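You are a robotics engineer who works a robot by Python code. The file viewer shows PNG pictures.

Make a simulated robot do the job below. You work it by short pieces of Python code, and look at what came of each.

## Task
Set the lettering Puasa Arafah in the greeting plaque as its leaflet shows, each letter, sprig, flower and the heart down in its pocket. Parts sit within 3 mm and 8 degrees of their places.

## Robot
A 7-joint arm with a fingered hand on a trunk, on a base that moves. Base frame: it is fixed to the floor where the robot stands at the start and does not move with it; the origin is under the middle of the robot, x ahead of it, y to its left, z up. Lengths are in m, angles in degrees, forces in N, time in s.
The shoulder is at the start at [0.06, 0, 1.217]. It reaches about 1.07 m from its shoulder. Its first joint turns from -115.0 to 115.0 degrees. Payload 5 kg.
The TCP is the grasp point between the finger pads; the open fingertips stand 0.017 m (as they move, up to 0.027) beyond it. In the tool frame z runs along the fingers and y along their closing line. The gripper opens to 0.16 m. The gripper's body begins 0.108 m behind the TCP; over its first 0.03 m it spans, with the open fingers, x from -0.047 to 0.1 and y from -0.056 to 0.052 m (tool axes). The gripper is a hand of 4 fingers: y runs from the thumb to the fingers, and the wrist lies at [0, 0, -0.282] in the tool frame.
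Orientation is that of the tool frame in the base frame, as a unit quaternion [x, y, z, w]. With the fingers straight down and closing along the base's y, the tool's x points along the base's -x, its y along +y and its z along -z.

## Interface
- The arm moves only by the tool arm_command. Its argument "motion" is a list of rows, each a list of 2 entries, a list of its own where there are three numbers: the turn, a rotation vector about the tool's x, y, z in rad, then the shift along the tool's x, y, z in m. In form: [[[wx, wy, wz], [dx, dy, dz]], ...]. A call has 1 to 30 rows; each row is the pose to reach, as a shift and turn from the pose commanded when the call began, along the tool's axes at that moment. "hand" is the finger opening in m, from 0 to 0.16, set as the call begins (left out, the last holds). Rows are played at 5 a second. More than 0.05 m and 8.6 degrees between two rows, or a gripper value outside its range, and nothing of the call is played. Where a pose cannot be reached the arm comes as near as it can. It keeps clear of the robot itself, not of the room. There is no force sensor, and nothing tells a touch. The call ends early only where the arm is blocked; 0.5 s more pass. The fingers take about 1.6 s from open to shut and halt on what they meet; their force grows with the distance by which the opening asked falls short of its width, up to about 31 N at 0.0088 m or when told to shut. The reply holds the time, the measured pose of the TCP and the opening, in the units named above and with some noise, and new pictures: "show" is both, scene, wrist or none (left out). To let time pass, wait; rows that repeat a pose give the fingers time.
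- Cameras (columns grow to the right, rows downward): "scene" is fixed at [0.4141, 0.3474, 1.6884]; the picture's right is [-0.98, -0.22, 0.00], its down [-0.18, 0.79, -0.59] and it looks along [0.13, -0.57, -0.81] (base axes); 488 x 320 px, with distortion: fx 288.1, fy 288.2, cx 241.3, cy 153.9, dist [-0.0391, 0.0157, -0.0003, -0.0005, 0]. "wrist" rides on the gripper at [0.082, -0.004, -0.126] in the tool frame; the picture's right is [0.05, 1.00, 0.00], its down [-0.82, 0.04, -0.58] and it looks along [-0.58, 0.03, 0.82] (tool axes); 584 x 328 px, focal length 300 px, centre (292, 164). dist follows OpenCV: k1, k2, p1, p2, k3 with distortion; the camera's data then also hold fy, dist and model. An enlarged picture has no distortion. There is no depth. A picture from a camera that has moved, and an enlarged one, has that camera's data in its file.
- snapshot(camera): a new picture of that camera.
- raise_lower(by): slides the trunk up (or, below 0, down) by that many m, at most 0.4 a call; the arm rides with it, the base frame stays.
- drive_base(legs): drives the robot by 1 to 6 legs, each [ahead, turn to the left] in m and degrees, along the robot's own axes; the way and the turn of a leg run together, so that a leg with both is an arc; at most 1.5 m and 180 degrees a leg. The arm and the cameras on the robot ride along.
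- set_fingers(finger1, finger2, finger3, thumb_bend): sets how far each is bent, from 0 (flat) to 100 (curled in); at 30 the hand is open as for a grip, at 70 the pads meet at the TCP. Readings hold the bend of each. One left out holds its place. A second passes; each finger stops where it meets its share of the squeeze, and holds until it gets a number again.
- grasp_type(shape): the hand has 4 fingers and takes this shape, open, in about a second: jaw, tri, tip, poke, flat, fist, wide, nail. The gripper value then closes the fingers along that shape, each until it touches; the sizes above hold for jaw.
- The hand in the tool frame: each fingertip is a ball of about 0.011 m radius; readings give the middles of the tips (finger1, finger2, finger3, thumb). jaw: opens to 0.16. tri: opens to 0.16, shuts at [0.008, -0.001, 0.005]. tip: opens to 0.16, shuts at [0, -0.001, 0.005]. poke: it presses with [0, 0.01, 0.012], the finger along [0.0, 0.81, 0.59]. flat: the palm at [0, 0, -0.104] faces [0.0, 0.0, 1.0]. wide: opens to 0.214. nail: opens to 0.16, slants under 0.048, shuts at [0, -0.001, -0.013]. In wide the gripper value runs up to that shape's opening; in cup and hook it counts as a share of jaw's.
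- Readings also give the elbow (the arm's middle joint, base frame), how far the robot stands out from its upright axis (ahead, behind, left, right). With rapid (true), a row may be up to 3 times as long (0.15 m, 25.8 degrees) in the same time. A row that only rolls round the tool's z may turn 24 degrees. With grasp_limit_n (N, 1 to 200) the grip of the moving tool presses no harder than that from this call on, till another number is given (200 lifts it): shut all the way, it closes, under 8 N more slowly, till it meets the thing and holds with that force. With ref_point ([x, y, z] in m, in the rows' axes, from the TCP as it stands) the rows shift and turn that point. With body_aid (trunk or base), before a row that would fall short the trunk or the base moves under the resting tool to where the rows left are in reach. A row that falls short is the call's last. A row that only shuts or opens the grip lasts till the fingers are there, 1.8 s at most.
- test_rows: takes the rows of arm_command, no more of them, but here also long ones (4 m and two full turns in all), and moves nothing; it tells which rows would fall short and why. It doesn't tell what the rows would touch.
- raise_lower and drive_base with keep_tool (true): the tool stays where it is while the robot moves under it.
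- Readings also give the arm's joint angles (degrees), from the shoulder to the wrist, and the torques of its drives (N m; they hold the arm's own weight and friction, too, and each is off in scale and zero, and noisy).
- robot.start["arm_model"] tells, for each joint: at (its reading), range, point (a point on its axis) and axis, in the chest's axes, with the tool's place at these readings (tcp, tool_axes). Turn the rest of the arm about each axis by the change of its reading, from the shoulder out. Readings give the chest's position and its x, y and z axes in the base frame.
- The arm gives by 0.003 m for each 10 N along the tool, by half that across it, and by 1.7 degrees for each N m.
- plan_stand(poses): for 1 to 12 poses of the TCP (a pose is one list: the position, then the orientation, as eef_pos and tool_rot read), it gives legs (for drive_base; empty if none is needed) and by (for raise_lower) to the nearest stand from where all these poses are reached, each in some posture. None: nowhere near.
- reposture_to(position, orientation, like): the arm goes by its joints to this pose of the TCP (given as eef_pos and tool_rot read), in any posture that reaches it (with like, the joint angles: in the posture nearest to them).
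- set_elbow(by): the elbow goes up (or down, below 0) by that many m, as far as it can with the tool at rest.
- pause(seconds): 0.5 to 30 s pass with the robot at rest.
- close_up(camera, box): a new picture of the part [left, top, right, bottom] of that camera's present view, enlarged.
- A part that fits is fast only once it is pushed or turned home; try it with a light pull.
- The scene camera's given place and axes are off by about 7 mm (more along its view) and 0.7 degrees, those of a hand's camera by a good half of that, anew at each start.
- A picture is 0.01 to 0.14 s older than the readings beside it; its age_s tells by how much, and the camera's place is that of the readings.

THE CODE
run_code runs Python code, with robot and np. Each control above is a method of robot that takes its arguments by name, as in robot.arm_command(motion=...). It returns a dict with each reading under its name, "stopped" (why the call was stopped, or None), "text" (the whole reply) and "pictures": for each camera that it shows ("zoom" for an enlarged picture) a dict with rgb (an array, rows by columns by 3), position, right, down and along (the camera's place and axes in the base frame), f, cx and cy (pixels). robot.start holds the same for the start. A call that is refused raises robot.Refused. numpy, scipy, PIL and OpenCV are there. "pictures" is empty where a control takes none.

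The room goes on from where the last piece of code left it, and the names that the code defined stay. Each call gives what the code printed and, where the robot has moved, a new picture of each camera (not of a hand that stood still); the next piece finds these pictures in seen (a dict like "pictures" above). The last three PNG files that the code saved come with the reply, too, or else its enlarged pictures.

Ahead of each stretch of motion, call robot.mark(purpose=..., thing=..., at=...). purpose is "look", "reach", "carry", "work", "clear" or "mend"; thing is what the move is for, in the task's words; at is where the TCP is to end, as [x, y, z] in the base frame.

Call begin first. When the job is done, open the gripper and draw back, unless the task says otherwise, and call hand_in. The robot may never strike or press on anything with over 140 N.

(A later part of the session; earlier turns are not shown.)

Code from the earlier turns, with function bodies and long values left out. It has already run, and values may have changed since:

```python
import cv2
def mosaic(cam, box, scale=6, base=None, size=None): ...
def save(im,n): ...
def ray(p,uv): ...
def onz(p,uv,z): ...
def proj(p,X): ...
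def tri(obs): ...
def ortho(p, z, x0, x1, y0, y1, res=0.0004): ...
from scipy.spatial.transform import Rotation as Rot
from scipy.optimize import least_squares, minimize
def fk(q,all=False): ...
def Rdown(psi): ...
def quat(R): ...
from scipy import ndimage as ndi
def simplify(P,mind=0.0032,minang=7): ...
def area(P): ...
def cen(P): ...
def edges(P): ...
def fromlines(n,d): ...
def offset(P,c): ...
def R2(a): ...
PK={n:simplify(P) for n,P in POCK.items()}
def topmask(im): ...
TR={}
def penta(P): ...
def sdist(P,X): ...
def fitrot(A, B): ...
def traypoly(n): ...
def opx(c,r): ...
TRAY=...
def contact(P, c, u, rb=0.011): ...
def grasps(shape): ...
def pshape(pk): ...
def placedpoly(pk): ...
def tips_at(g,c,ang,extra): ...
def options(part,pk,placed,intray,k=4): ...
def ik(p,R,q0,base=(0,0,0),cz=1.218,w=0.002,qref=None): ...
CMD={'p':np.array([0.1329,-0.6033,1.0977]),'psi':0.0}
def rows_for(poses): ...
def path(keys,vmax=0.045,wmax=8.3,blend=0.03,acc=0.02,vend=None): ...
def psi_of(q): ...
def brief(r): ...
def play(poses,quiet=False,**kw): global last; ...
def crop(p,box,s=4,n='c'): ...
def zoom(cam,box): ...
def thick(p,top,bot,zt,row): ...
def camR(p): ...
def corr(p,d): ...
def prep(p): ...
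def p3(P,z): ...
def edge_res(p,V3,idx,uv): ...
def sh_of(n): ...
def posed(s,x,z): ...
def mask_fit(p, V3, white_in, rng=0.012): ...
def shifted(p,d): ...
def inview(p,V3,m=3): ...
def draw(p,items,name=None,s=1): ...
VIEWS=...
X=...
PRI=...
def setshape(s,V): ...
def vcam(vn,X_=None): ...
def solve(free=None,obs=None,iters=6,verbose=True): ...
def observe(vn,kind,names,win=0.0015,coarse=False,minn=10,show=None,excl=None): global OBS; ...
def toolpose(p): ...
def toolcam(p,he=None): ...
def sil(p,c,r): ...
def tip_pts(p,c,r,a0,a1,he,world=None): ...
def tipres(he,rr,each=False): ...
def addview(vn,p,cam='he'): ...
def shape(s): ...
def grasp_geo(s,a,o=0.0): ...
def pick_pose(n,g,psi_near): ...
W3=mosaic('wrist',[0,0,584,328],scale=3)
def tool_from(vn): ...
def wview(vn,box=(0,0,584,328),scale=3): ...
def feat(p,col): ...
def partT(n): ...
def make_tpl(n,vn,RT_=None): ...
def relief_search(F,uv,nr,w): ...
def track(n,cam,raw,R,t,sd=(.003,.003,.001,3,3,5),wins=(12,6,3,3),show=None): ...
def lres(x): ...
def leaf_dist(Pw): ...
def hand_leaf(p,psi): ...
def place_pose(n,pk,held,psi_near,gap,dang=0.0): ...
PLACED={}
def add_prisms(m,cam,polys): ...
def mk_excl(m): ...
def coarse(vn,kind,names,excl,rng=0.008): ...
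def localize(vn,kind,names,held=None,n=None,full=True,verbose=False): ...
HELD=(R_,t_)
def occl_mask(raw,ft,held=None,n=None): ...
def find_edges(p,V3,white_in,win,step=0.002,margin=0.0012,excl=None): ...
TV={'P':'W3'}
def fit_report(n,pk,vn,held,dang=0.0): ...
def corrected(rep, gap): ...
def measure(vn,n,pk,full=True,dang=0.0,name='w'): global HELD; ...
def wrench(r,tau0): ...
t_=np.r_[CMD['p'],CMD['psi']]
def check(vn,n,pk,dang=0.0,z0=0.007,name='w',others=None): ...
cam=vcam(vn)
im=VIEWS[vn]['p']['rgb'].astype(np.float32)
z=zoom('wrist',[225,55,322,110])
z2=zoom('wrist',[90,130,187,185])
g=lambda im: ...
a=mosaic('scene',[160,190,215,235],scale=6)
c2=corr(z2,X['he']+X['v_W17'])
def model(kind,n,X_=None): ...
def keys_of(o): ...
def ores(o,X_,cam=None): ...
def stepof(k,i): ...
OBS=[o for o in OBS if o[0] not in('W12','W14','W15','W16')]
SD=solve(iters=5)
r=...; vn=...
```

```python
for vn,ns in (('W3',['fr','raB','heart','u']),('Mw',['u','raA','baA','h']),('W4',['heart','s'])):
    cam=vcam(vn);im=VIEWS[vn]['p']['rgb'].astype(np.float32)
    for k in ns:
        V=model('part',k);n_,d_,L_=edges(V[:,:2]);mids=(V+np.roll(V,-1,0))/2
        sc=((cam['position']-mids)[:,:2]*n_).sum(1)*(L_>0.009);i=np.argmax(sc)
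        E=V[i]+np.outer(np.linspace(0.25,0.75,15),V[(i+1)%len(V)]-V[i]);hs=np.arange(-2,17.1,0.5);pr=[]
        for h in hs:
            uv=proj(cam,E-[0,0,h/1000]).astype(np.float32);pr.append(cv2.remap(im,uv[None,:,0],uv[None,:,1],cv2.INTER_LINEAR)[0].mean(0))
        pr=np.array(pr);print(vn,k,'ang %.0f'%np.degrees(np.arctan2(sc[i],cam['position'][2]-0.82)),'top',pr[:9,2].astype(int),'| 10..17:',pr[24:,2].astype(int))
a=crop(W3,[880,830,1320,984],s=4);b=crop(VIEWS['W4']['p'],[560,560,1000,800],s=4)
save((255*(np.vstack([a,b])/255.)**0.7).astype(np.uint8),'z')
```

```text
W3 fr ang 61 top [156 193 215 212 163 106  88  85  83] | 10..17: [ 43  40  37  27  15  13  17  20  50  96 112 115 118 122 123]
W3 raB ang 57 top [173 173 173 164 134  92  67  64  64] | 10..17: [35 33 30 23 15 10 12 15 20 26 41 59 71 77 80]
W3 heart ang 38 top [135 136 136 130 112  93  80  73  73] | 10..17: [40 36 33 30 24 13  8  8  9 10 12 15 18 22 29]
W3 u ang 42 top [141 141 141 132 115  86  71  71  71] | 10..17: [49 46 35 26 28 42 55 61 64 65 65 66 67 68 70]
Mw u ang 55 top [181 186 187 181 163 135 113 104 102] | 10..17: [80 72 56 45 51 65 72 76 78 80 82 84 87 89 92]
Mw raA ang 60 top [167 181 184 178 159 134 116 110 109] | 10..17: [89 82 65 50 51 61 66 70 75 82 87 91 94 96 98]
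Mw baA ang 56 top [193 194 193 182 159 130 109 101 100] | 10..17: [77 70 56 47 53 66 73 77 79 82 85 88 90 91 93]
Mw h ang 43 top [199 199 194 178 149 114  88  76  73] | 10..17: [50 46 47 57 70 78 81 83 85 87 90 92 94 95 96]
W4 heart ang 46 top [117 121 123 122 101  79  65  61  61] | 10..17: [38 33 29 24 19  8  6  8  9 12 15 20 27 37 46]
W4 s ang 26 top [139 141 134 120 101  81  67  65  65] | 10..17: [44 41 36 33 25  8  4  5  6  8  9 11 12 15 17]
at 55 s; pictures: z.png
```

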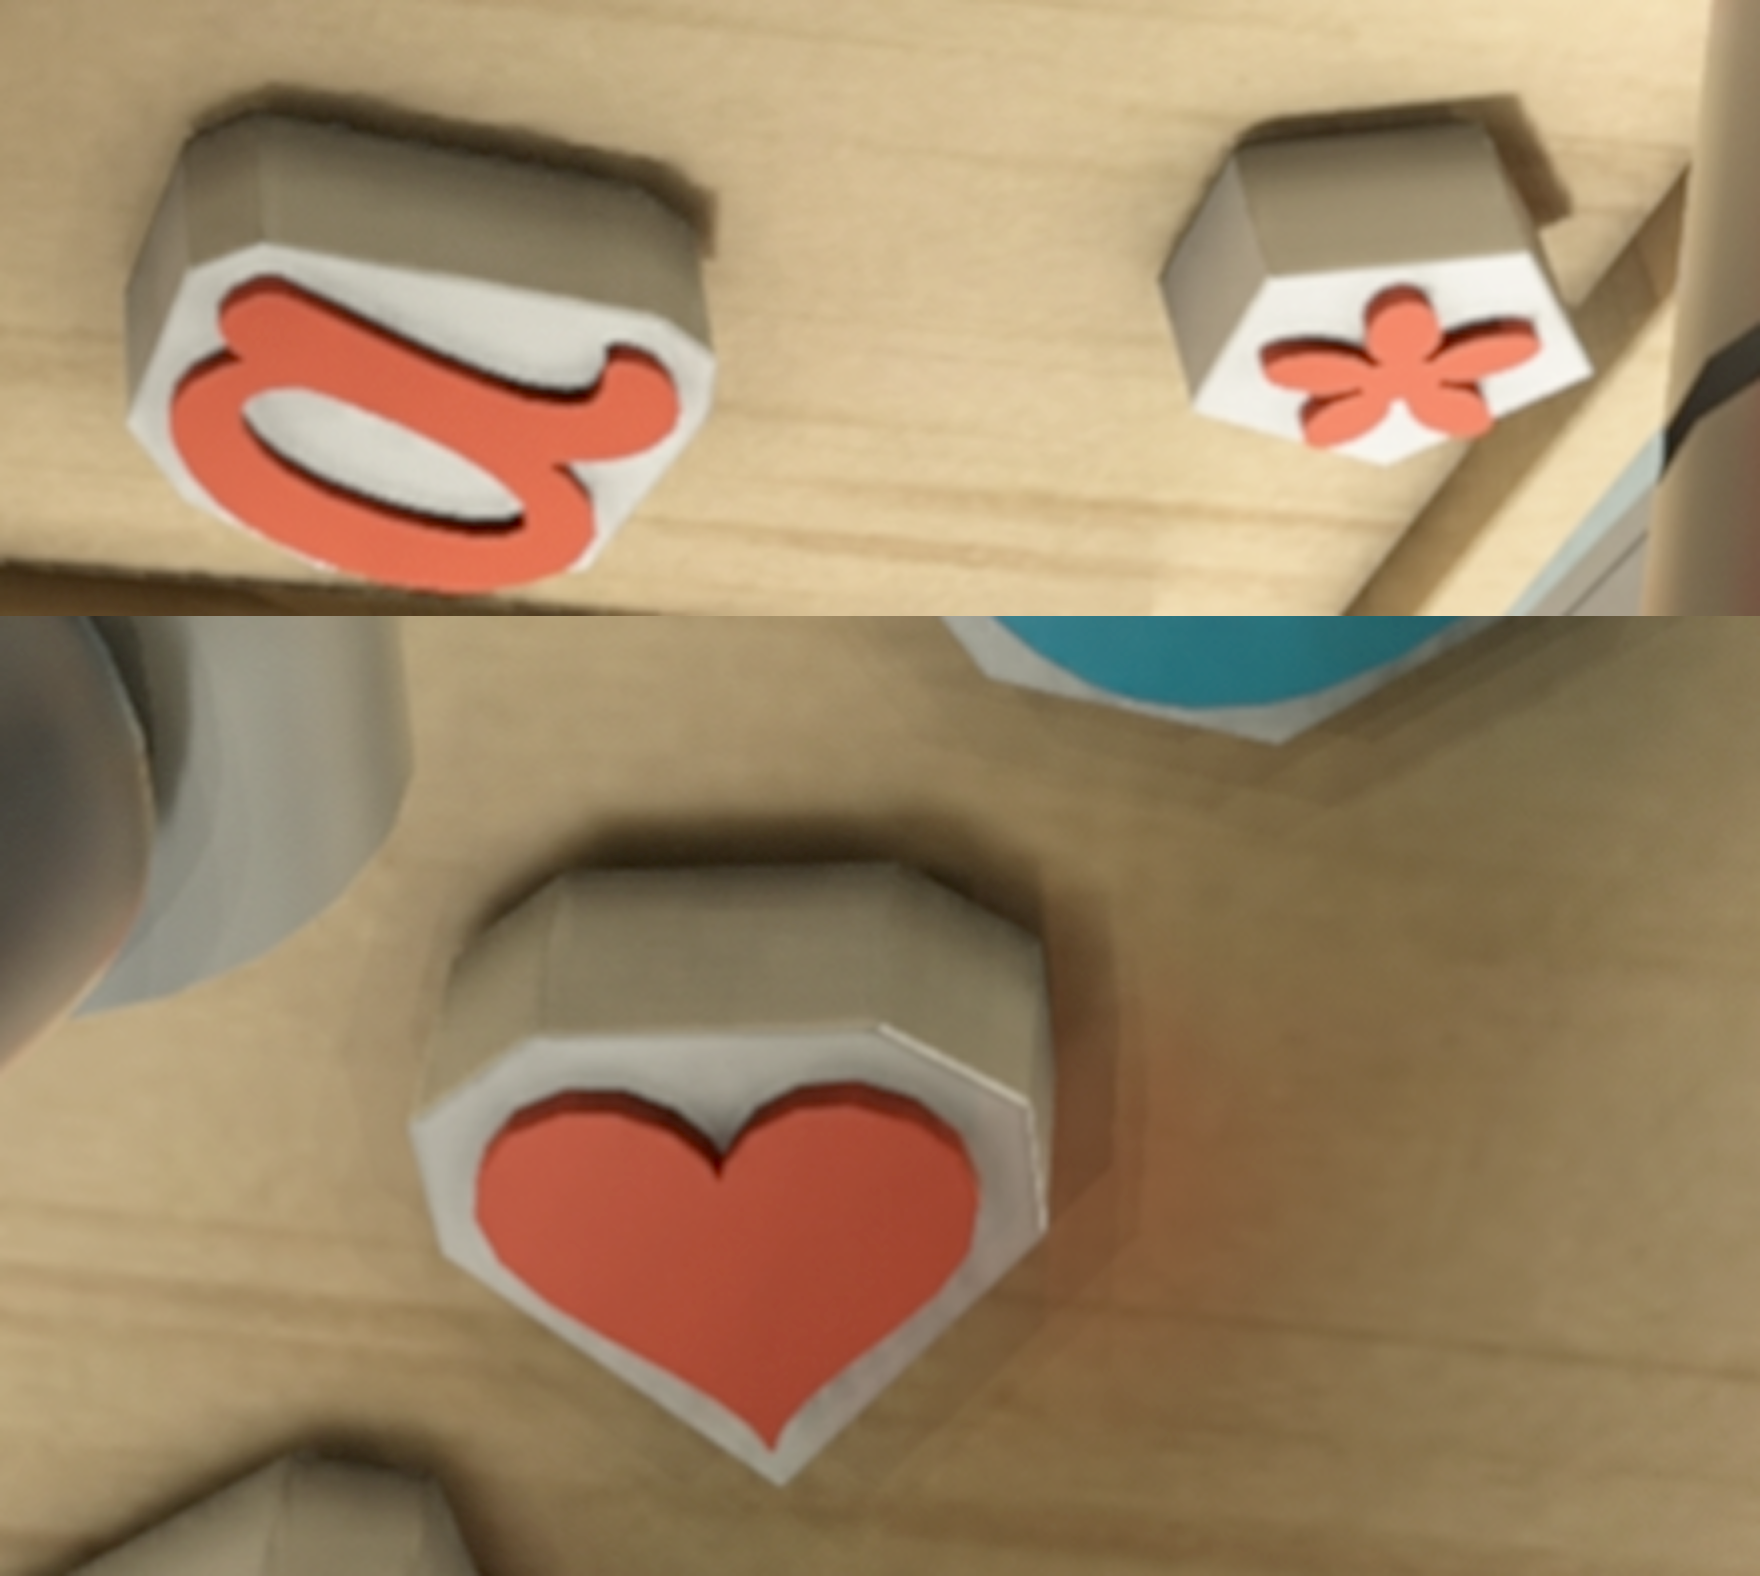

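```python
import copy
Xs=copy.deepcopy(X)
X['wk']=np.zeros(3);PRI['wk']=(np.zeros(3),np.array([0.02,0.02,0.01]))
X['sk']=np.zeros(3);PRI['sk']=(np.zeros(3),np.array([0.02,0.02,0.01]))
keys0=keys_of;ores0=ores
def keys_of(o): return keys0(o)+['wk' if VIEWS[o[0]]['cam']=='he' else 'sk']
def ores(o,X_,cam=None):
    p=VIEWS[o[0]]['p'];w=X_['wk' if VIEWS[o[0]]['cam']=='he' else 'sk'];c=np.array([p['cx'],p['cy']]);u=(o[4]-c)/p['f']
    u=u*(1+w[0]+w[1]*(u**2).sum(1,keepdims=True))*[1,1+w[2]]
    return ores0(o[:4]+(u*p['f']+c,),X_,cam)
SD=solve(iters=5,verbose=False)
for k in('wk','sk','k','c','zt','zp','b'):print(k,np.round(X[k],5).tolist(),np.round(SD[k],5).tolist())
print(X['he'][:3]*1000,np.degrees(X['he'][3:]),X['sc'][:3]*1000,np.degrees(X['sc'][3:]))
for vn in('W3','W4','W5'):print(vn,tool_from(vn)[0][2]-X['zt'][0]+0.012)
for vn in('W7','W8','W11','W13','W17'):print(vn,tool_from(vn)[0][2]-X['zp'][0])
for vn in VIEWS:
    ob=[o for o in OBS if o[0]==vn]
    if ob:r=np.concatenate([ores(o,X) for o in ob]);print(vn,len(r),np.round([r.mean(),np.median(np.abs(r))],2),end='; ')
Xd=copy.deepcopy(X);X=Xs;keys_of=keys0;ores=ores0
```

```text
wk [-0.00316, -0.00051, 0.00123] [0.0019, 0.00044, 0.00117]
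sk [-0.01215, -0.0041, 0.00216] [0.00597, 0.00474, 0.00315]
k [0.00713] [0.0026]
c [0.00062] [5e-05]
zt [0.82208] [0.001]
zp [0.81405] [0.00101]
b [0.25156] [0.03138]
[-2.9443 -3.2077  3.6329] [-0.195  -0.0471 -0.1515] [ 5.0141 -1.2464 -7.8988] [-0.0708  0.087  -0.1493]
W3 0.05484555005644297
W4 0.01929418244635971
W5 0.017800477195563314
W7 0.037284078805420284
W8 0.022143959042310923
W11 0.019895499264995564
W13 0.0217106695305872
W17 0.02005451395636859
Mt 1071 [0.17 0.2 ]; Mp 1422 [-0.13  0.23]; Mw 1136 [-0.15  0.33]; W1 693 [0.06 0.21]; W2 681 [0.09 0.22]; W3 530 [-0.03  0.28]; W4 256 [-0.16  0.32]; W5 186 [-0.18  0.36]; W7 346 [0.07 0.14]; W8 271 [0.03 0.1 ]; W11 272 [0.03 0.1 ]; W13 272 [0.02 0.09]; W17 245 [0.05 0.1 ];
at 55 s; pictures: none, as the robot has not moved
```

```python
def edges_any(cam,raw,V,win=0.0007):
    # strongest colour edge near each outline point
    im=cv2.GaussianBlur(np.log(raw['rgb'].astype(np.float32)+20),(0,0),0.8);I=[];U=[]
    for i in range(len(V)):
        a,b=V[i],V[(i+1)%len(V)];L=np.linalg.norm(b-a);n=max(1,int((L-0.002)/0.002))
        Xp=a+(b-a)*((0.001+(np.arange(n)+0.5)/n*(L-0.002))/L)[:,None];uv=proj(cam,Xp);e=proj(cam,b)-proj(cam,a);e/=np.linalg.norm(e);nr=np.array([-e[1],e[0]])
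        w=win*cam['f']/np.linalg.norm(a-cam['position']);s=np.arange(-w,w,0.25);G=uv[:,None]+s[None,:,None]*nr
        pr=sum(cv2.remap(im,(G[...,0]+k*e[0]).astype(np.float32),(G[...,1]+k*e[1]).astype(np.float32),cv2.INTER_LINEAR) for k in range(-4,5))/9
        g=np.linalg.norm(ndi.gaussian_filter1d(pr,2.5,axis=1,order=1),axis=-1);j=g.argmax(1)
        for k in range(n):
            if 2<j[k]<len(s)-3 and g[k,j[k]]>0.008:I.append(i);U.append(uv[k]+s[j[k]]*nr)
    return np.array(I),np.array(U)
Wz=mosaic('wrist',[225,50,360,205],scale=6);cz=corr(Wz,X['he']+X['v_W17'])
make_tpl('P','W3');x=X['k_P']
R_,t_,info,mm,_=track('P',cz,Wz,Rot.from_euler('z',x[2],degrees=True).as_matrix(),np.r_[x[:2],X['zp'][0]+0.008],sd=(.003,.003,.004,8,8,5));print(info)
S=shape('P');V=p3(S,0)@R_.T+t_;I,U=edges_any(cz,Wz,V)
print([(i,(I==i).sum(),np.round(np.median(edge_res(cz,V,I,U)[I==i]),2)) for i in range(len(S)) if (I==i).any()])
Wg=dict(Wz);Wg['rgb']=(255*np.clip(Wz['rgb']/200.,0,1)**0.6).astype(np.uint8)
draw(Wg,[('pts',U,(255,0,255)),('poly',proj(cz,V),(255,255,0)),('poly',proj(cz,model('pock','P')),(0,255,0))],'w',s=1.5)
```

```text
d [0.21 0.5  1.35] mm rot [ 0.51  0.83 -0.08]  n 301/346 mad 0.51 sd [0.04 0.11 0.19 0.19 0.28 0.06]
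[(0, np.int64(9), np.float64(0.06)), (1, np.int64(24), np.float64(-0.28)), (2, np.int64(2), np.float64(-0.54)), (3, np.int64(3), np.float64(-0.06)), (4, np.int64(21), np.float64(0.11)), (5, np.int64(5), np.float64(0.16)), (6, np.int64(6), np.float64(0.12)), (7, np.int64(8), np.float64(-0.34))]
at 55 s; pictures: w.png
```

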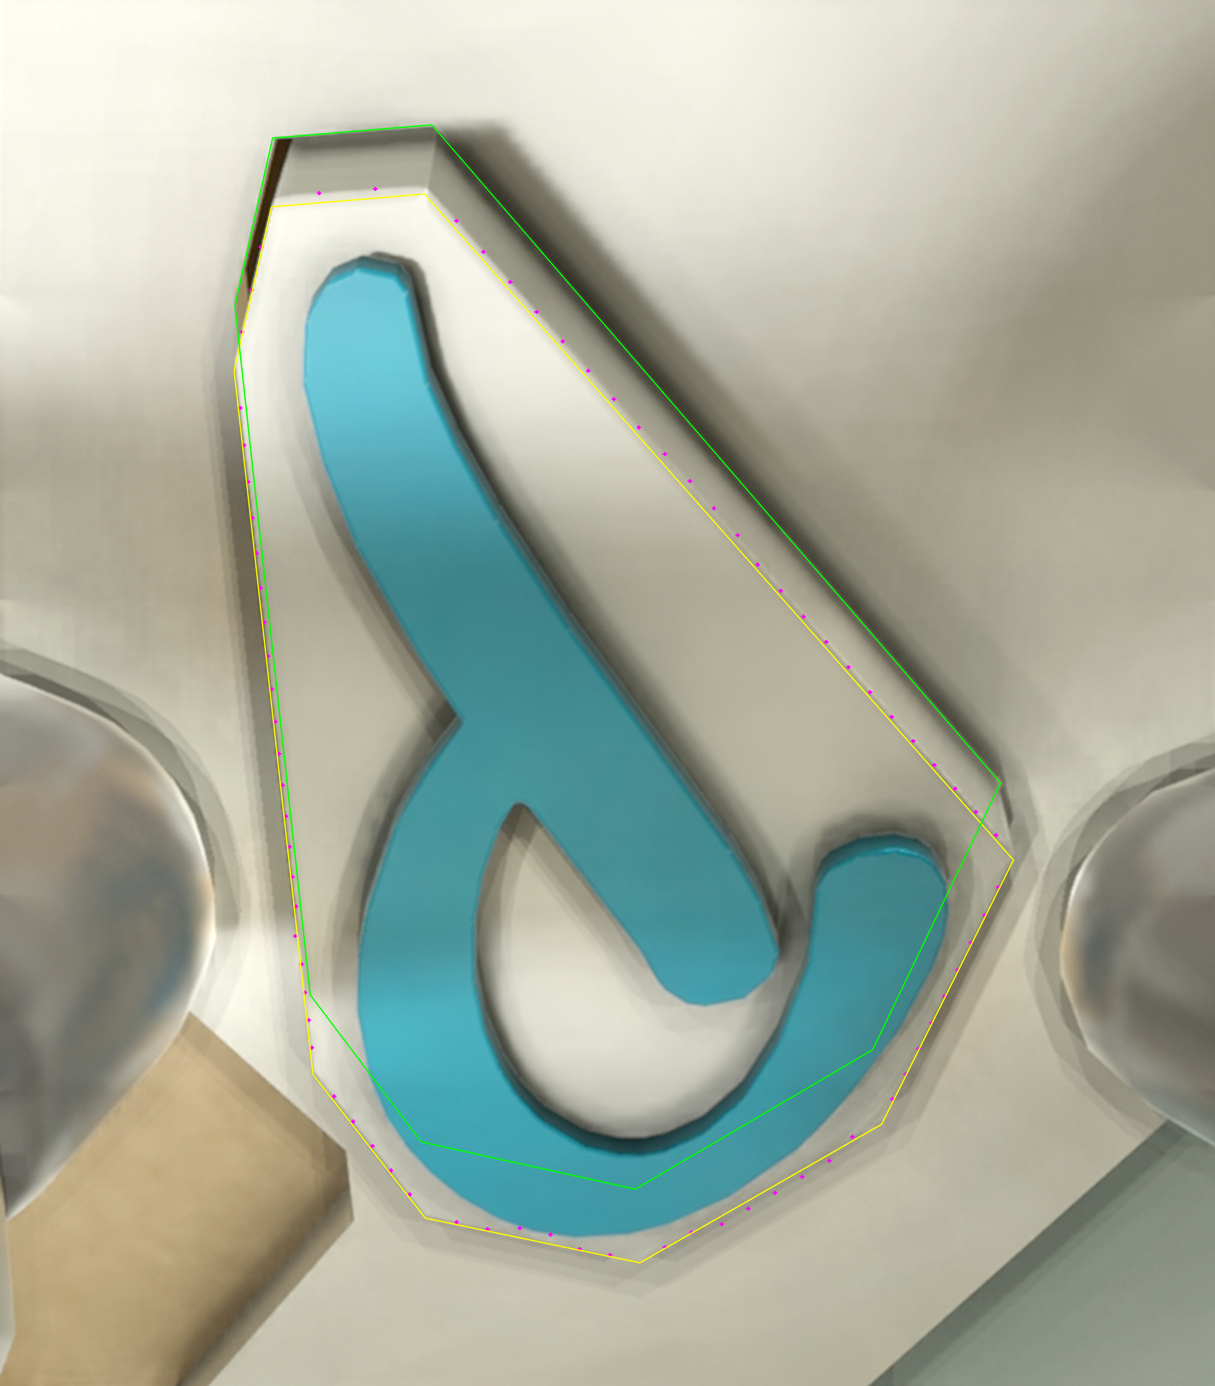

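```python
Q=model('pock','P')[:,:2];nq,dq,_=edges(Q);keep=I!=7
for h in(6.5,7,7.5,8,8.5,9,12):
    def V_(y):return p3(offset(S,y[3])@R2(y[2]).T+y[:2],X['zp'][0]+h/1000-0.0003)
    s=least_squares(lambda y:edge_res(cz,V_(y),I[keep],U[keep]),[*x,0],x_scale=[.001,.001,1,.001]);V=V_(s.x)
    gaps=-(V[:,:2]@nq.T-dq).max(0)
    print(h,'rms %.3f'%np.sqrt(np.mean(s.fun**2)),'grow %.2f'%(s.x[3]*1e3),'off',np.round((s.x[:2]-x[:2])*1e3,2),'gaps',np.round(gaps*1e3,2))
```

```text
6.5 rms 0.114 grow 0.43 off [ 0.79 -0.87] gaps [-0.48  0.65  1.38  0.92  0.59  0.03 -0.73 -0.88]
7 rms 0.103 grow 0.35 off [ 0.66 -0.58] gaps [-0.3   0.53  1.14  0.91  0.68  0.27 -0.35 -0.55]
7.5 rms 0.093 grow 0.27 off [ 0.54 -0.29] gaps [-0.12  0.4   0.91  0.9   0.77  0.5   0.04 -0.22]
8 rms 0.087 grow 0.19 off [ 0.42 -0.  ] gaps [0.05 0.28 0.67 0.89 0.86 0.73 0.42 0.11]
8.5 rms 0.084 grow 0.11 off [0.3  0.29] gaps [0.23 0.16 0.44 0.88 0.94 0.97 0.8  0.44]
9 rms 0.085 grow 0.03 off [0.18 0.58] gaps [0.41 0.03 0.2  0.87 1.03 1.2  1.18 0.76]
12 rms 0.150 grow -0.44 off [-0.55  2.32] gaps [ 1.46 -0.71 -1.21  0.82  1.56  2.59  3.48  2.74]
at 55 s; pictures: none, as the robot has not moved
```

```python
PLACED['P']='P';INTRAY=[n for n in TR if n!='P']
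g=grasp_geo('ba1',76,0.0015);print(g);m,psi=pick_pose('baB',g,270);print(m,psi)
def zfl():return X['zt'][0]-0.012
tgt=np.r_[m,zfl()+0.019+0.033,psi]
p0=np.r_[CMD['p'],CMD['psi']]
pth=path([p0+[0,0,0.02,0],p0+[-0.02,-0.03,0.05,-2],tgt+[0,0.03,0.015,2],tgt],blend=0.03)
print(len(pth),min(hand_leaf(p[:3],p[3]) for p in pth))
robot.mark(purpose='reach',thing='blue letter a',at=[m[0],m[1],zfl()+0.0205])
r=play(pth,hand=float(g['w']+0.011),grasp_limit_n=200);print(r['fingertips'],r['bend'])
wview('W18');it=localize('W18','part',INTRAY);draw(VIEWS['W18']['p'],it,'w')
```

```text
{'mid': array([-0.0011,  0.0018]), 'w': 0.04084031677246094, 'n': (-2, -4), 'a': 76}
[ 0.6084 -0.3826] 266.8188413506458
12 0.016310381196128577
t 57.5 stop None pos [0.609, -0.3824, 0.8613] err mm [ 0.6  0.2 -0.8] psi 266.92 tilt [0.17 0.32] open 0.0514 q [16.2, 49.3, 29.7, 105.7, -50.1, 41.3, 19.2] cz 1.2177
[[0.0302, 0.124, -0.016], [0.0001, 0.0365, 0.0059], [-0.0302, 0.124, -0.0153], [0.0003, -0.0376, 0.0041]] [2.0, 57.0, 2.0, 57.0]
W18 coarse [-0.8 -0.8] 0.29 n 361 mad 0.37 v [ 0.3 -0.2 -0.5] [0.14 0.12 0.1 ]
at 57 s; pictures: scene, wrist, w.png
```

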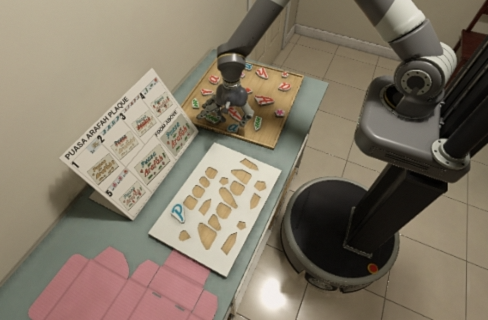

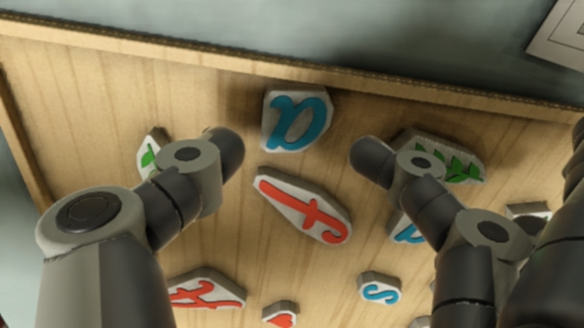

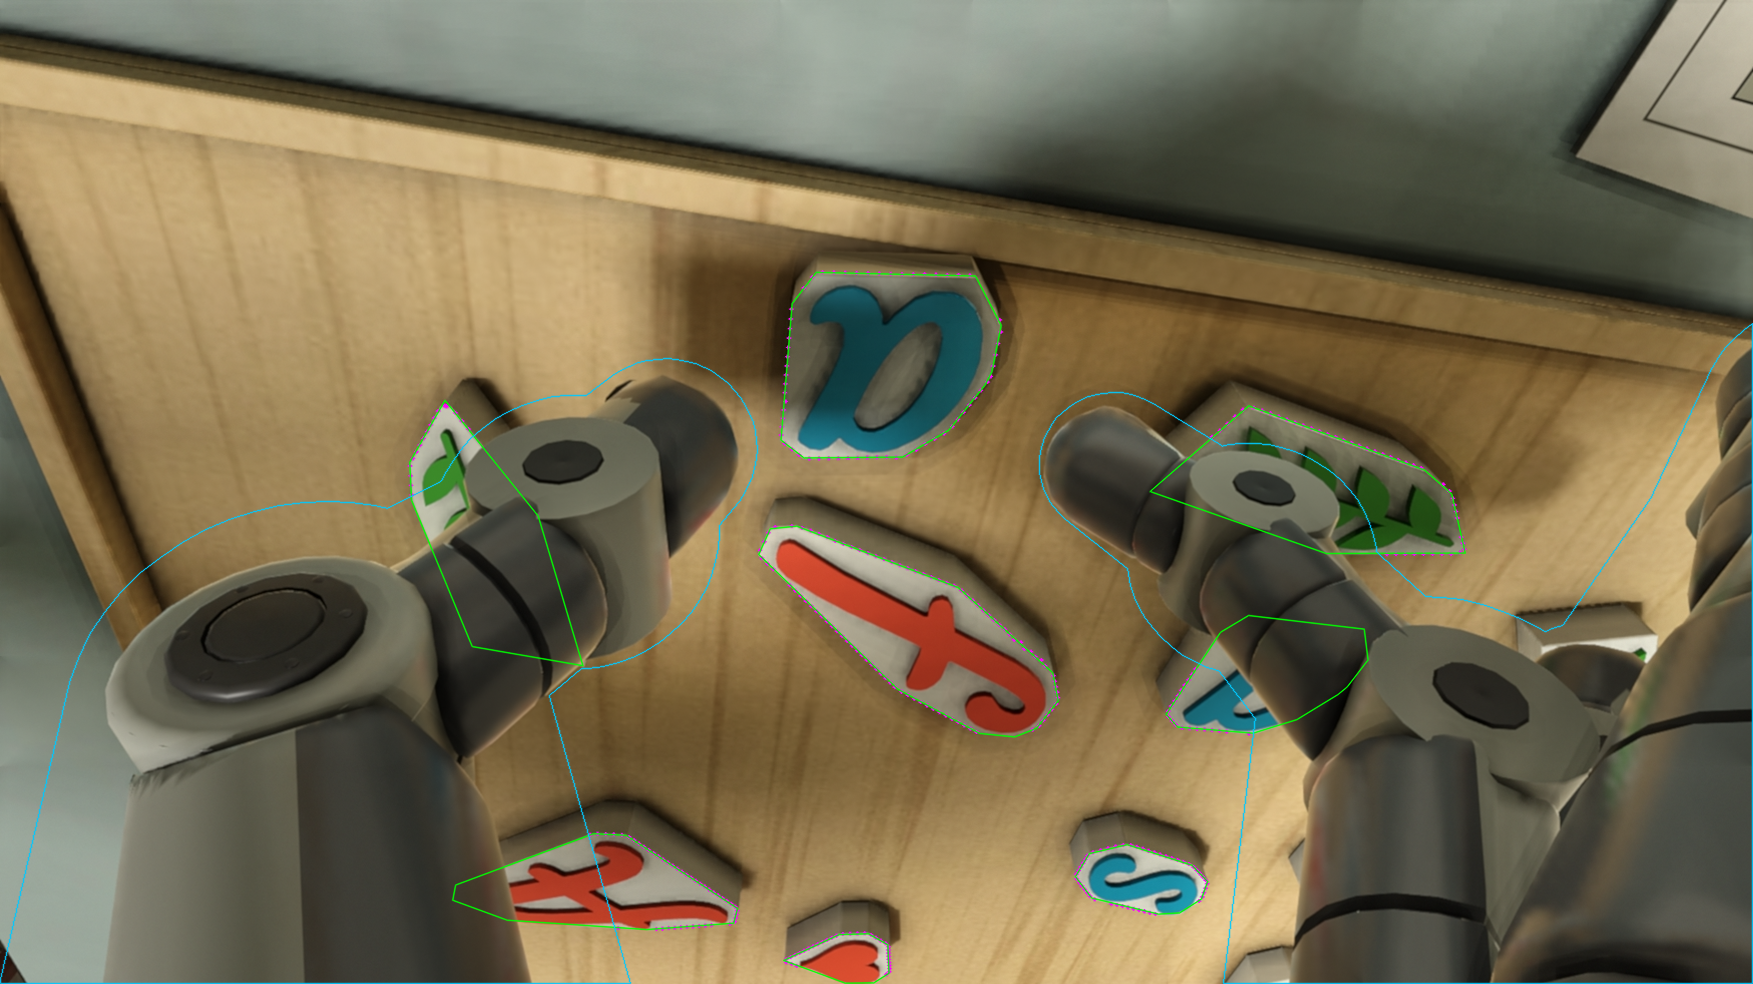

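```python
def tip_clear(n,m,psi,W):
    u=R2(psi+90)[:,0];T=np.array([m+u*(W/2+0.011),m-u*(W/2+0.013)]);rr=np.array([0.011,0.013])
    c=[((sdist(model('part',o)[:,:2],T)-rr).min(),o) for o in INTRAY if o!=n]
    tray=TRAY+(X['t_A'][:2]-TR['A'][:2])
    return 'nearest %s %.1f mm, rim %.1f mm'%(min(c)[1],min(c)[0]*1e3,((-sdist(tray,T))-rr).min()*1e3)
def descend_target(n,g,vn,hgt=0.0205):
    tp,tpsi,Rt=tool_from(vn);m,psi=pick_pose(n,g,CMD['psi']);want=np.r_[m,zfl()+hgt]
    print('shift',np.round((want-tp)*1e3,1),round(psi-tpsi,2),tip_clear(n,m,psi,g['w']+0.011))
    return np.r_[CMD['p']+want-tp,CMD['psi']+psi-tpsi]
n='baB';g=grasp_geo('ba1',76,0.0015);TV[n]='W18';print(make_tpl(n,'W18'))
t_=descend_target(n,g,'W18',0.0203)
r=play(path([t_],vmax=0.02,acc=0.008))
r=play([t_,t_],hand=float(g['w']-0.005));print(r['fingertips'],r['bend'])
def after_grip(n,vn,name='w'):
    global HELD
    raw=VIEWS[vn]['p'];it=localize(vn,'part',[k for k in INTRAY if k!=n],full=False)
    R_,t_,info,mm,_=track(n,vcam(vn),raw,*partT(n),sd=(.003,.003,.001,3,3,5));tp,tpsi,Rt=tool_from(vn)
    HELD=(Rt.T@R_,Rt.T@(t_-tp));print('moved',info,'| tool-floor %.1f'%((tp[2]-zfl())*1e3),'in tool',np.round(HELD[1]*1e3,1))
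    if name:draw(raw,it+[('pts',mm,(255,0,255))],name)
wview('W19');after_grip(n,'W19')
```

```text
282
shift [ -0.3  -0.1 -31.9] -0.09 nearest lA 23.0 mm, rim 3.7 mm
t 58.8 stop None pos [0.6092, -0.3805, 0.8292] err mm [ 1.   2.3 -1. ] psi 266.92 tilt [0.09 0.4 ] open 0.0514 q [14.3, 52.7, 27.2, 104.7, -51.2, 38.2, 21.6] cz 1.2177
t 60.1 stop None pos [0.6095, -0.3828, 0.8296] err mm [ 1.3 -0.  -0.6] psi 266.92 tilt [0.09 0.4 ] open 0.0361 q [14.3, 52.6, 27.2, 104.7, -51.2, 38.2, 21.5] cz 1.2177
[[0.0298, 0.1116, -0.0026], [0.0006, 0.0277, 0.0058], [-0.0302, 0.1109, -0.0035], [0.0, -0.0298, 0.0035]] [13.0, 61.0, 13.0, 61.0]
W19 coarse [ 0.4 -0.2] 0.33 n 147 mad 0.30 v [-0.8 -0.8 -0.5] [-0.05  0.14  0.14]
moved d [-1.   -0.23  0.05] mm rot [-0.2  -0.79  1.07]  n 282/282 mad 0.18 sd [0.02 0.11 0.17 0.18 0.22 0.1 ] | tool-floor 20.7 in tool [-1.8 -2.2  8.7]
at 60 s; pictures: scene, wrist, w.png
```

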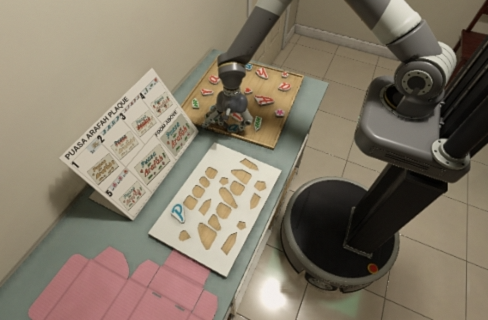

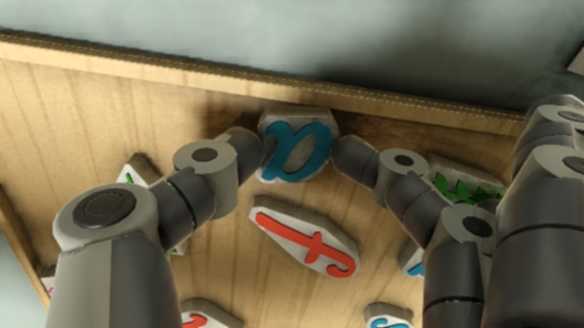

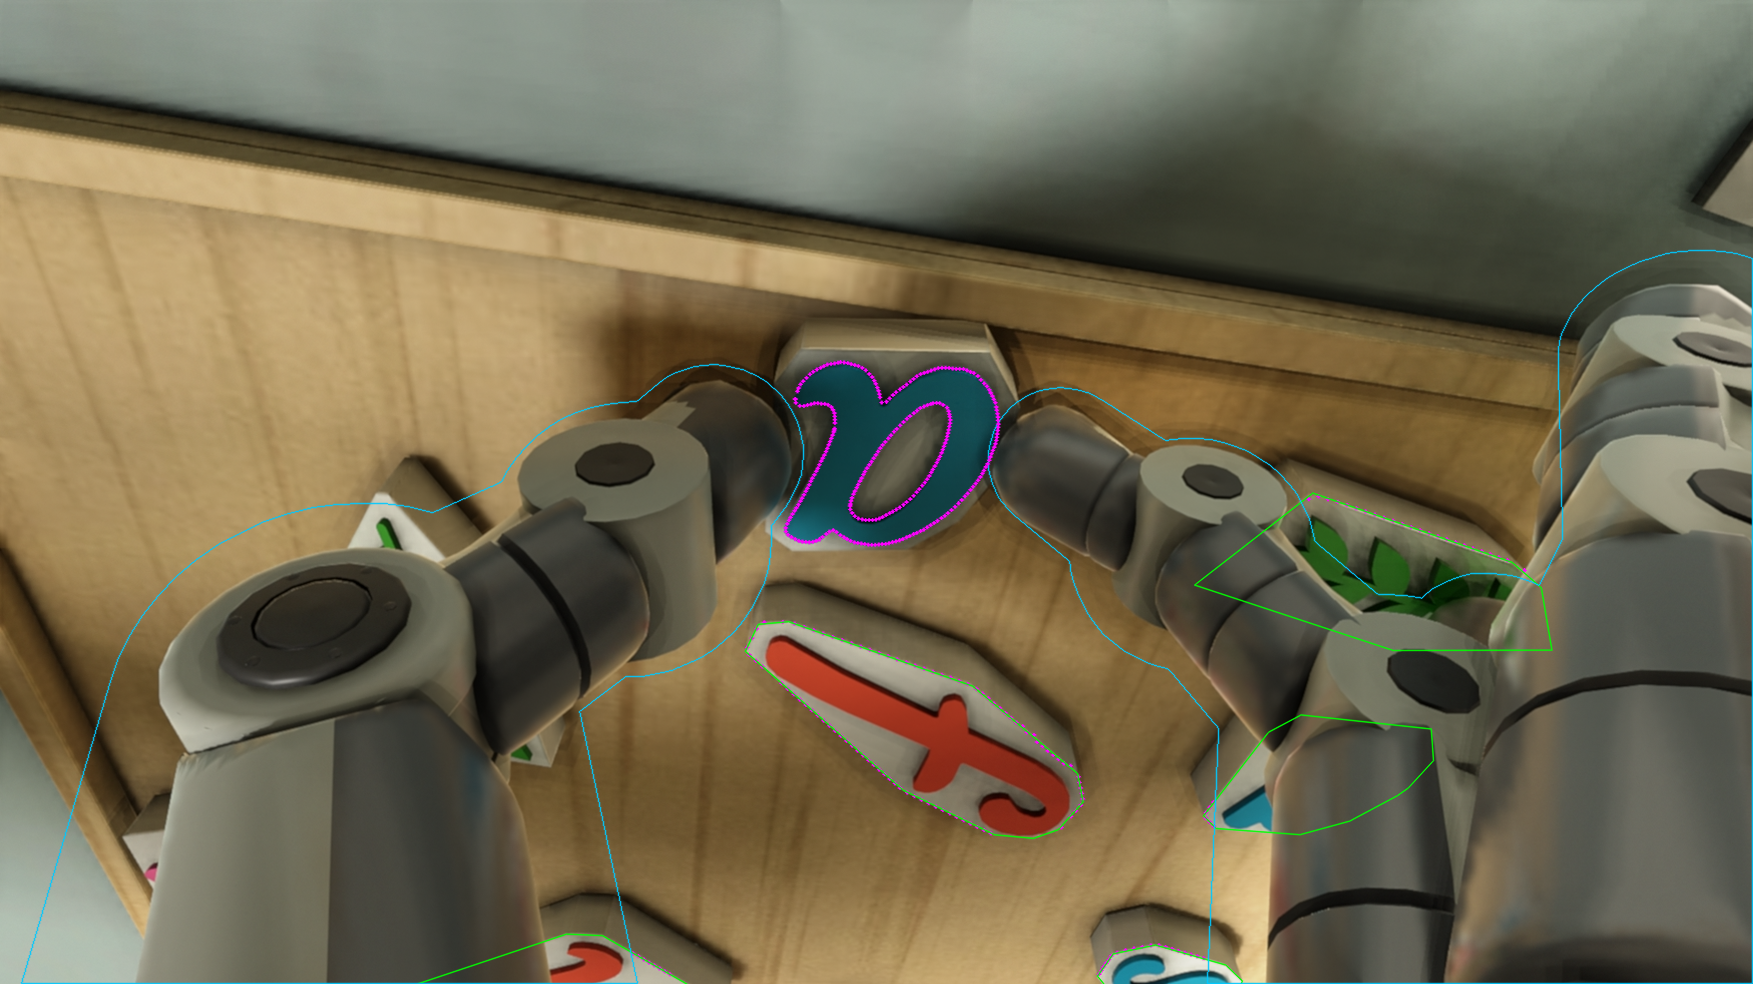

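```python
r=robot.set_fingers(finger1=0,finger3=0);last=r;brief(r);print(r['fingertips'],r['bend'],r['shape'])
wview('W20');after_grip(n,'W20')
```

```text
t 61.0 stop None pos [0.6094, -0.3828, 0.8295] err mm [ 1.2 -0.  -0.7] psi 266.92 tilt [0.09 0.4 ] open 0.1435 q [14.4, 52.6, 27.2, 104.7, -51.2, 38.3, 21.5] cz 1.2177
[[0.0304, 0.1255, -0.015], [0.0006, 0.0277, 0.0058], [-0.0301, 0.1263, -0.0159], [0.0, -0.0298, 0.0035]] [1.0, 61.0, 0.0, 61.0] fingers
W20 coarse [ 0.4 -0.2] 0.32 n 137 mad 0.33 v [-0.9 -0.8 -0.5] [-0.05  0.14  0.14]
moved d [-0.99 -0.22  0.1 ] mm rot [-0.19 -0.9   1.03]  n 282/282 mad 0.17 sd [0.02 0.11 0.17 0.18 0.21 0.1 ] | tool-floor 20.7 in tool [-1.8 -2.1  8.6]
at 61 s; pictures: scene, wrist, w.png
```

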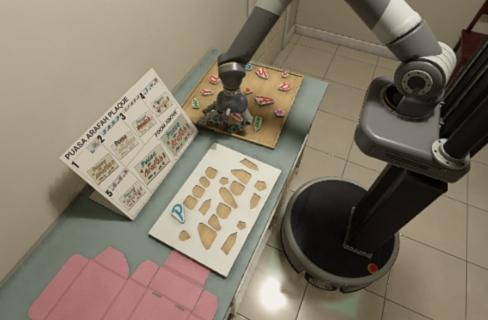

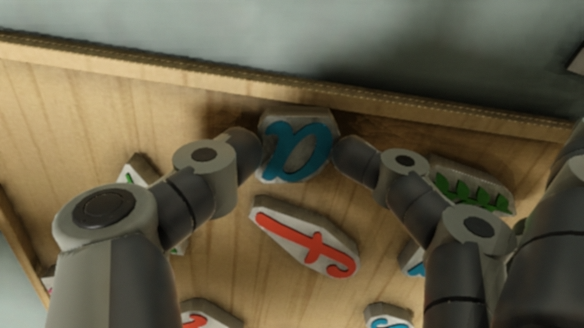

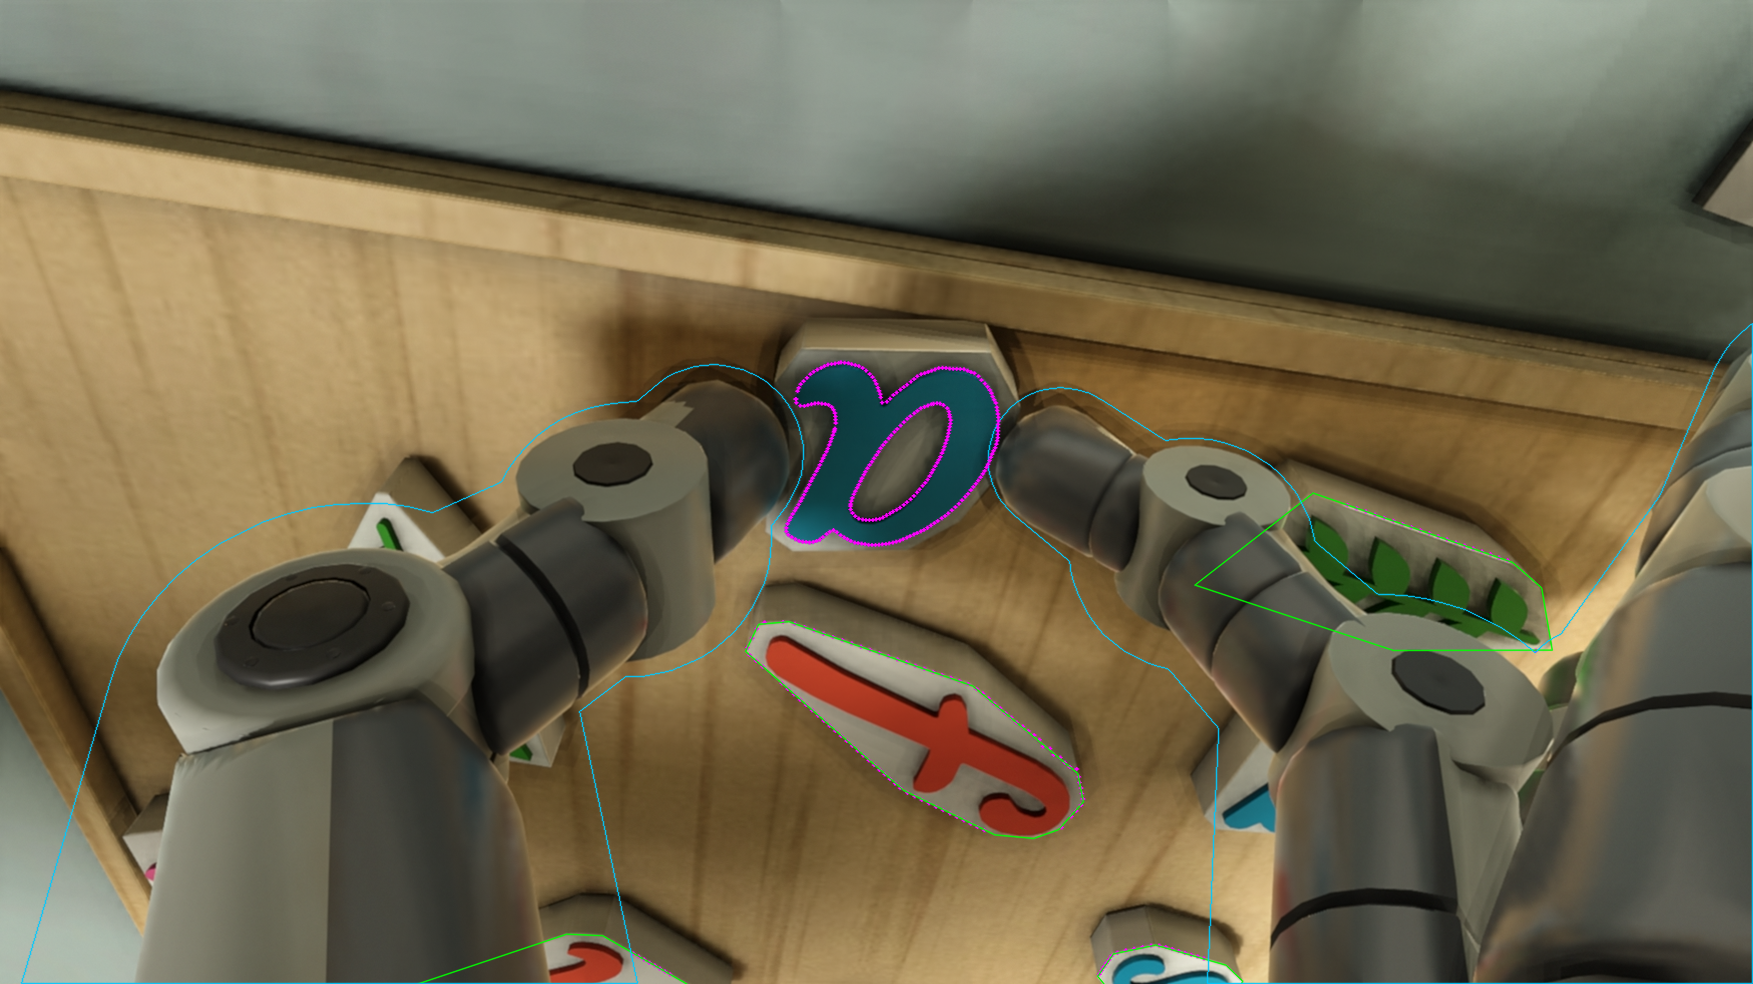

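```python
r=robot.set_fingers(finger1=0,finger2=62.5,finger3=0,thumb_bend=62.5);last=r;brief(r);print(r['fingertips'],r['bend'],r['shape'])
wview('W21');after_grip(n,'W21')
```

```text
t 62.1 stop None pos [0.6082, -0.3817, 0.8319] err mm [0.  1.1 1.7] psi 266.92 tilt [0.17 0.32] open 0.144 q [14.4, 52.5, 27.3, 104.7, -51.1, 38.4, 21.4] cz 1.2177
[[0.0304, 0.1255, -0.015], [0.0001, 0.0286, 0.0081], [-0.0301, 0.1263, -0.0159], [-0.0006, -0.0302, 0.0046]] [0.0, 61.0, 0.0, 63.0] fingers
W21 coarse [-0.2  1. ] 0.3 n 151 mad 0.38 v [-0.7  0.1 -1.3] [-0.06  0.19  0.04]
moved d [-0.8  -0.36 -0.36] mm rot [-0.22 -0.15  1.06]  n 282/282 mad 0.15 sd [0.02 0.11 0.17 0.18 0.22 0.1 ] | tool-floor 22.1 in tool [-1.9 -2.2 10.4]
at 62 s; pictures: scene, wrist, w.png
```

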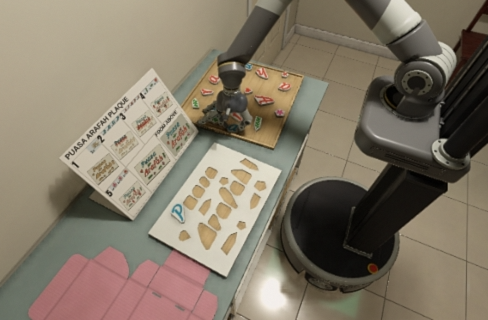

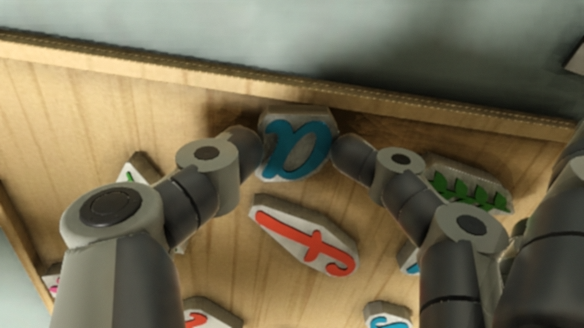

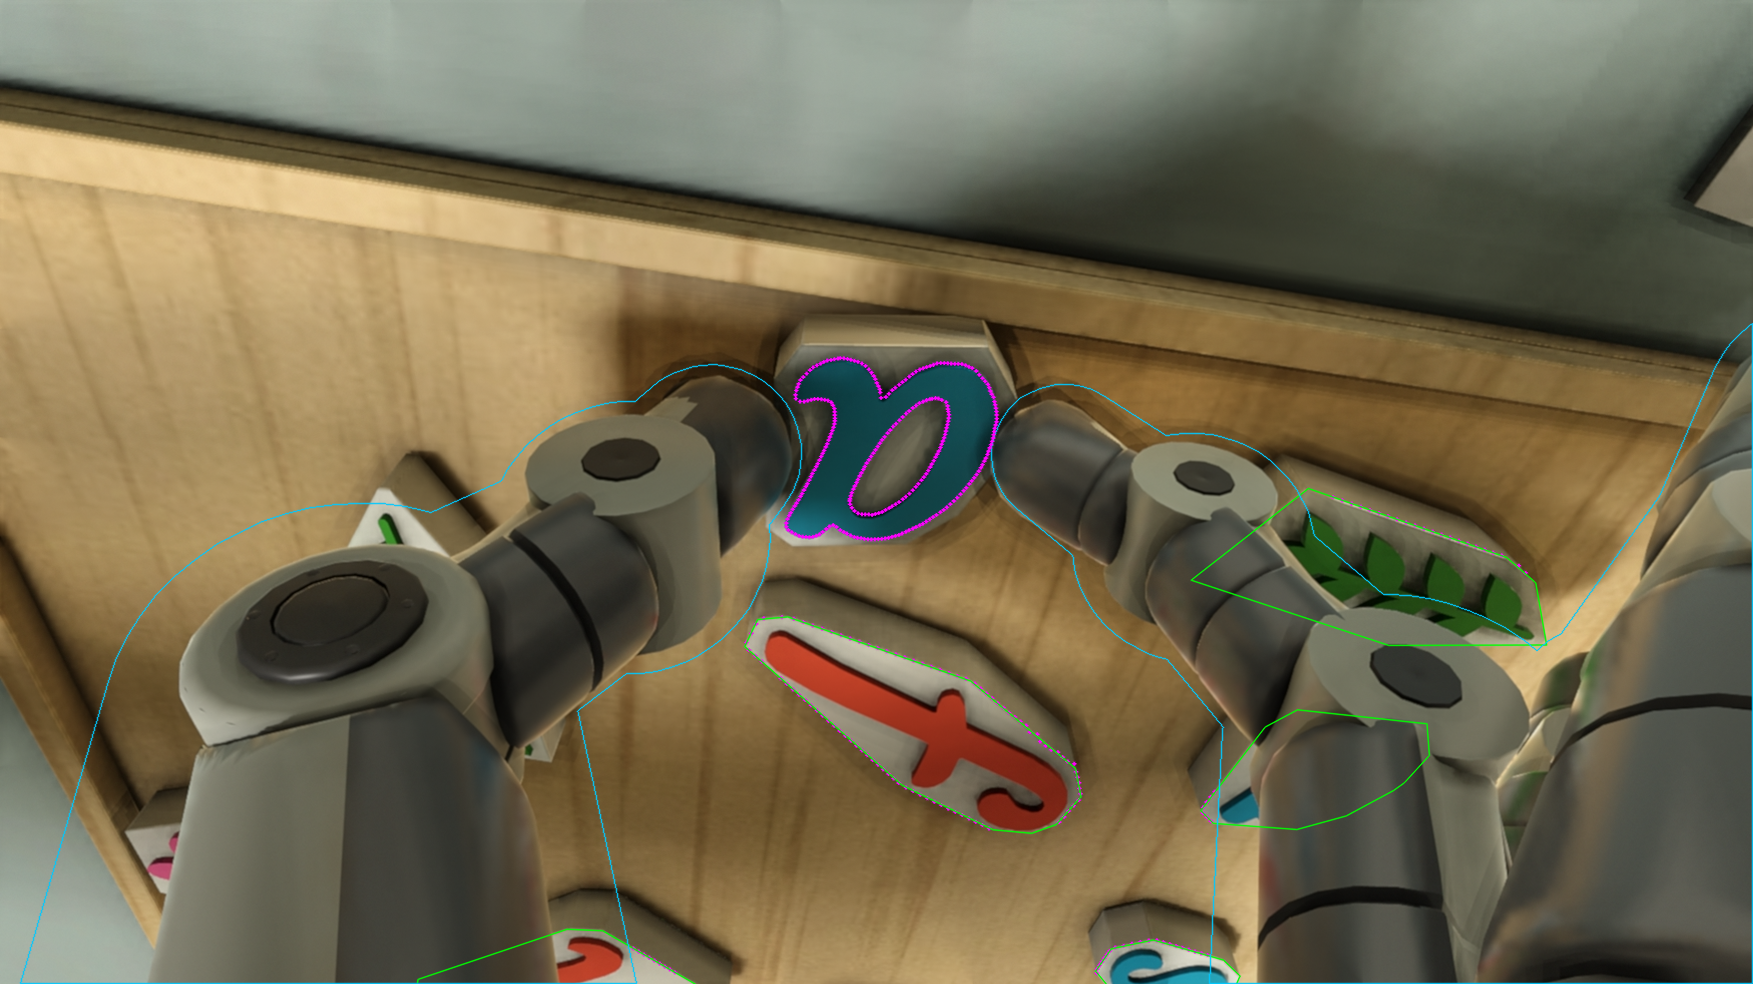

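```python
pk='ba2';pp_,psi=place_pose(n,pk,HELD,346,0.012);print(pp_,psi)
robot.mark(purpose='carry',thing='blue letter a',at=place_pose(n,pk,HELD,346,-0.003)[0].tolist())
r=play(path([np.r_[CMD['p']+[0,0,0.012],CMD['psi']]],vmax=0.008,acc=0.008));print(r['fingertips'],r['bend'],r['shape'])
W=wview('W22');R_,t_,info,mm,_=track(n,toolcam(W),W,*HELD,sd=(.003,.003,.002,5,5,5));print(info,t_*1e3)
draw(W,[('pts',mm,(255,0,255))],'w')
```

```text
[ 0.6335 -0.164   0.8488] 344.3631401844426
t 63.1 stop None pos [0.6083, -0.3831, 0.8419] err mm [ 0.1 -0.3 -0.3] psi 267.08 tilt [0.17 0.32] open 0.1439 q [14.9, 51.3, 27.9, 105.2, -50.6, 39.2, 20.6] cz 1.2177
[[0.0304, 0.1255, -0.015], [0.0001, 0.0297, 0.0067], [-0.0301, 0.1263, -0.0159], [-0.0004, -0.0297, 0.0042]] [0.0, 61.0, 0.0, 62.0] fingers
d [-0.2   1.11  1.65] mm rot [-0.43  1.38  1.77]  n 8/282 mad 1.37 sd [1.11 0.48 1.7  4.26 4.76 2.25] [-2.136  -1.1339 12.044 ]
at 63 s; pictures: scene, wrist, w.png
```

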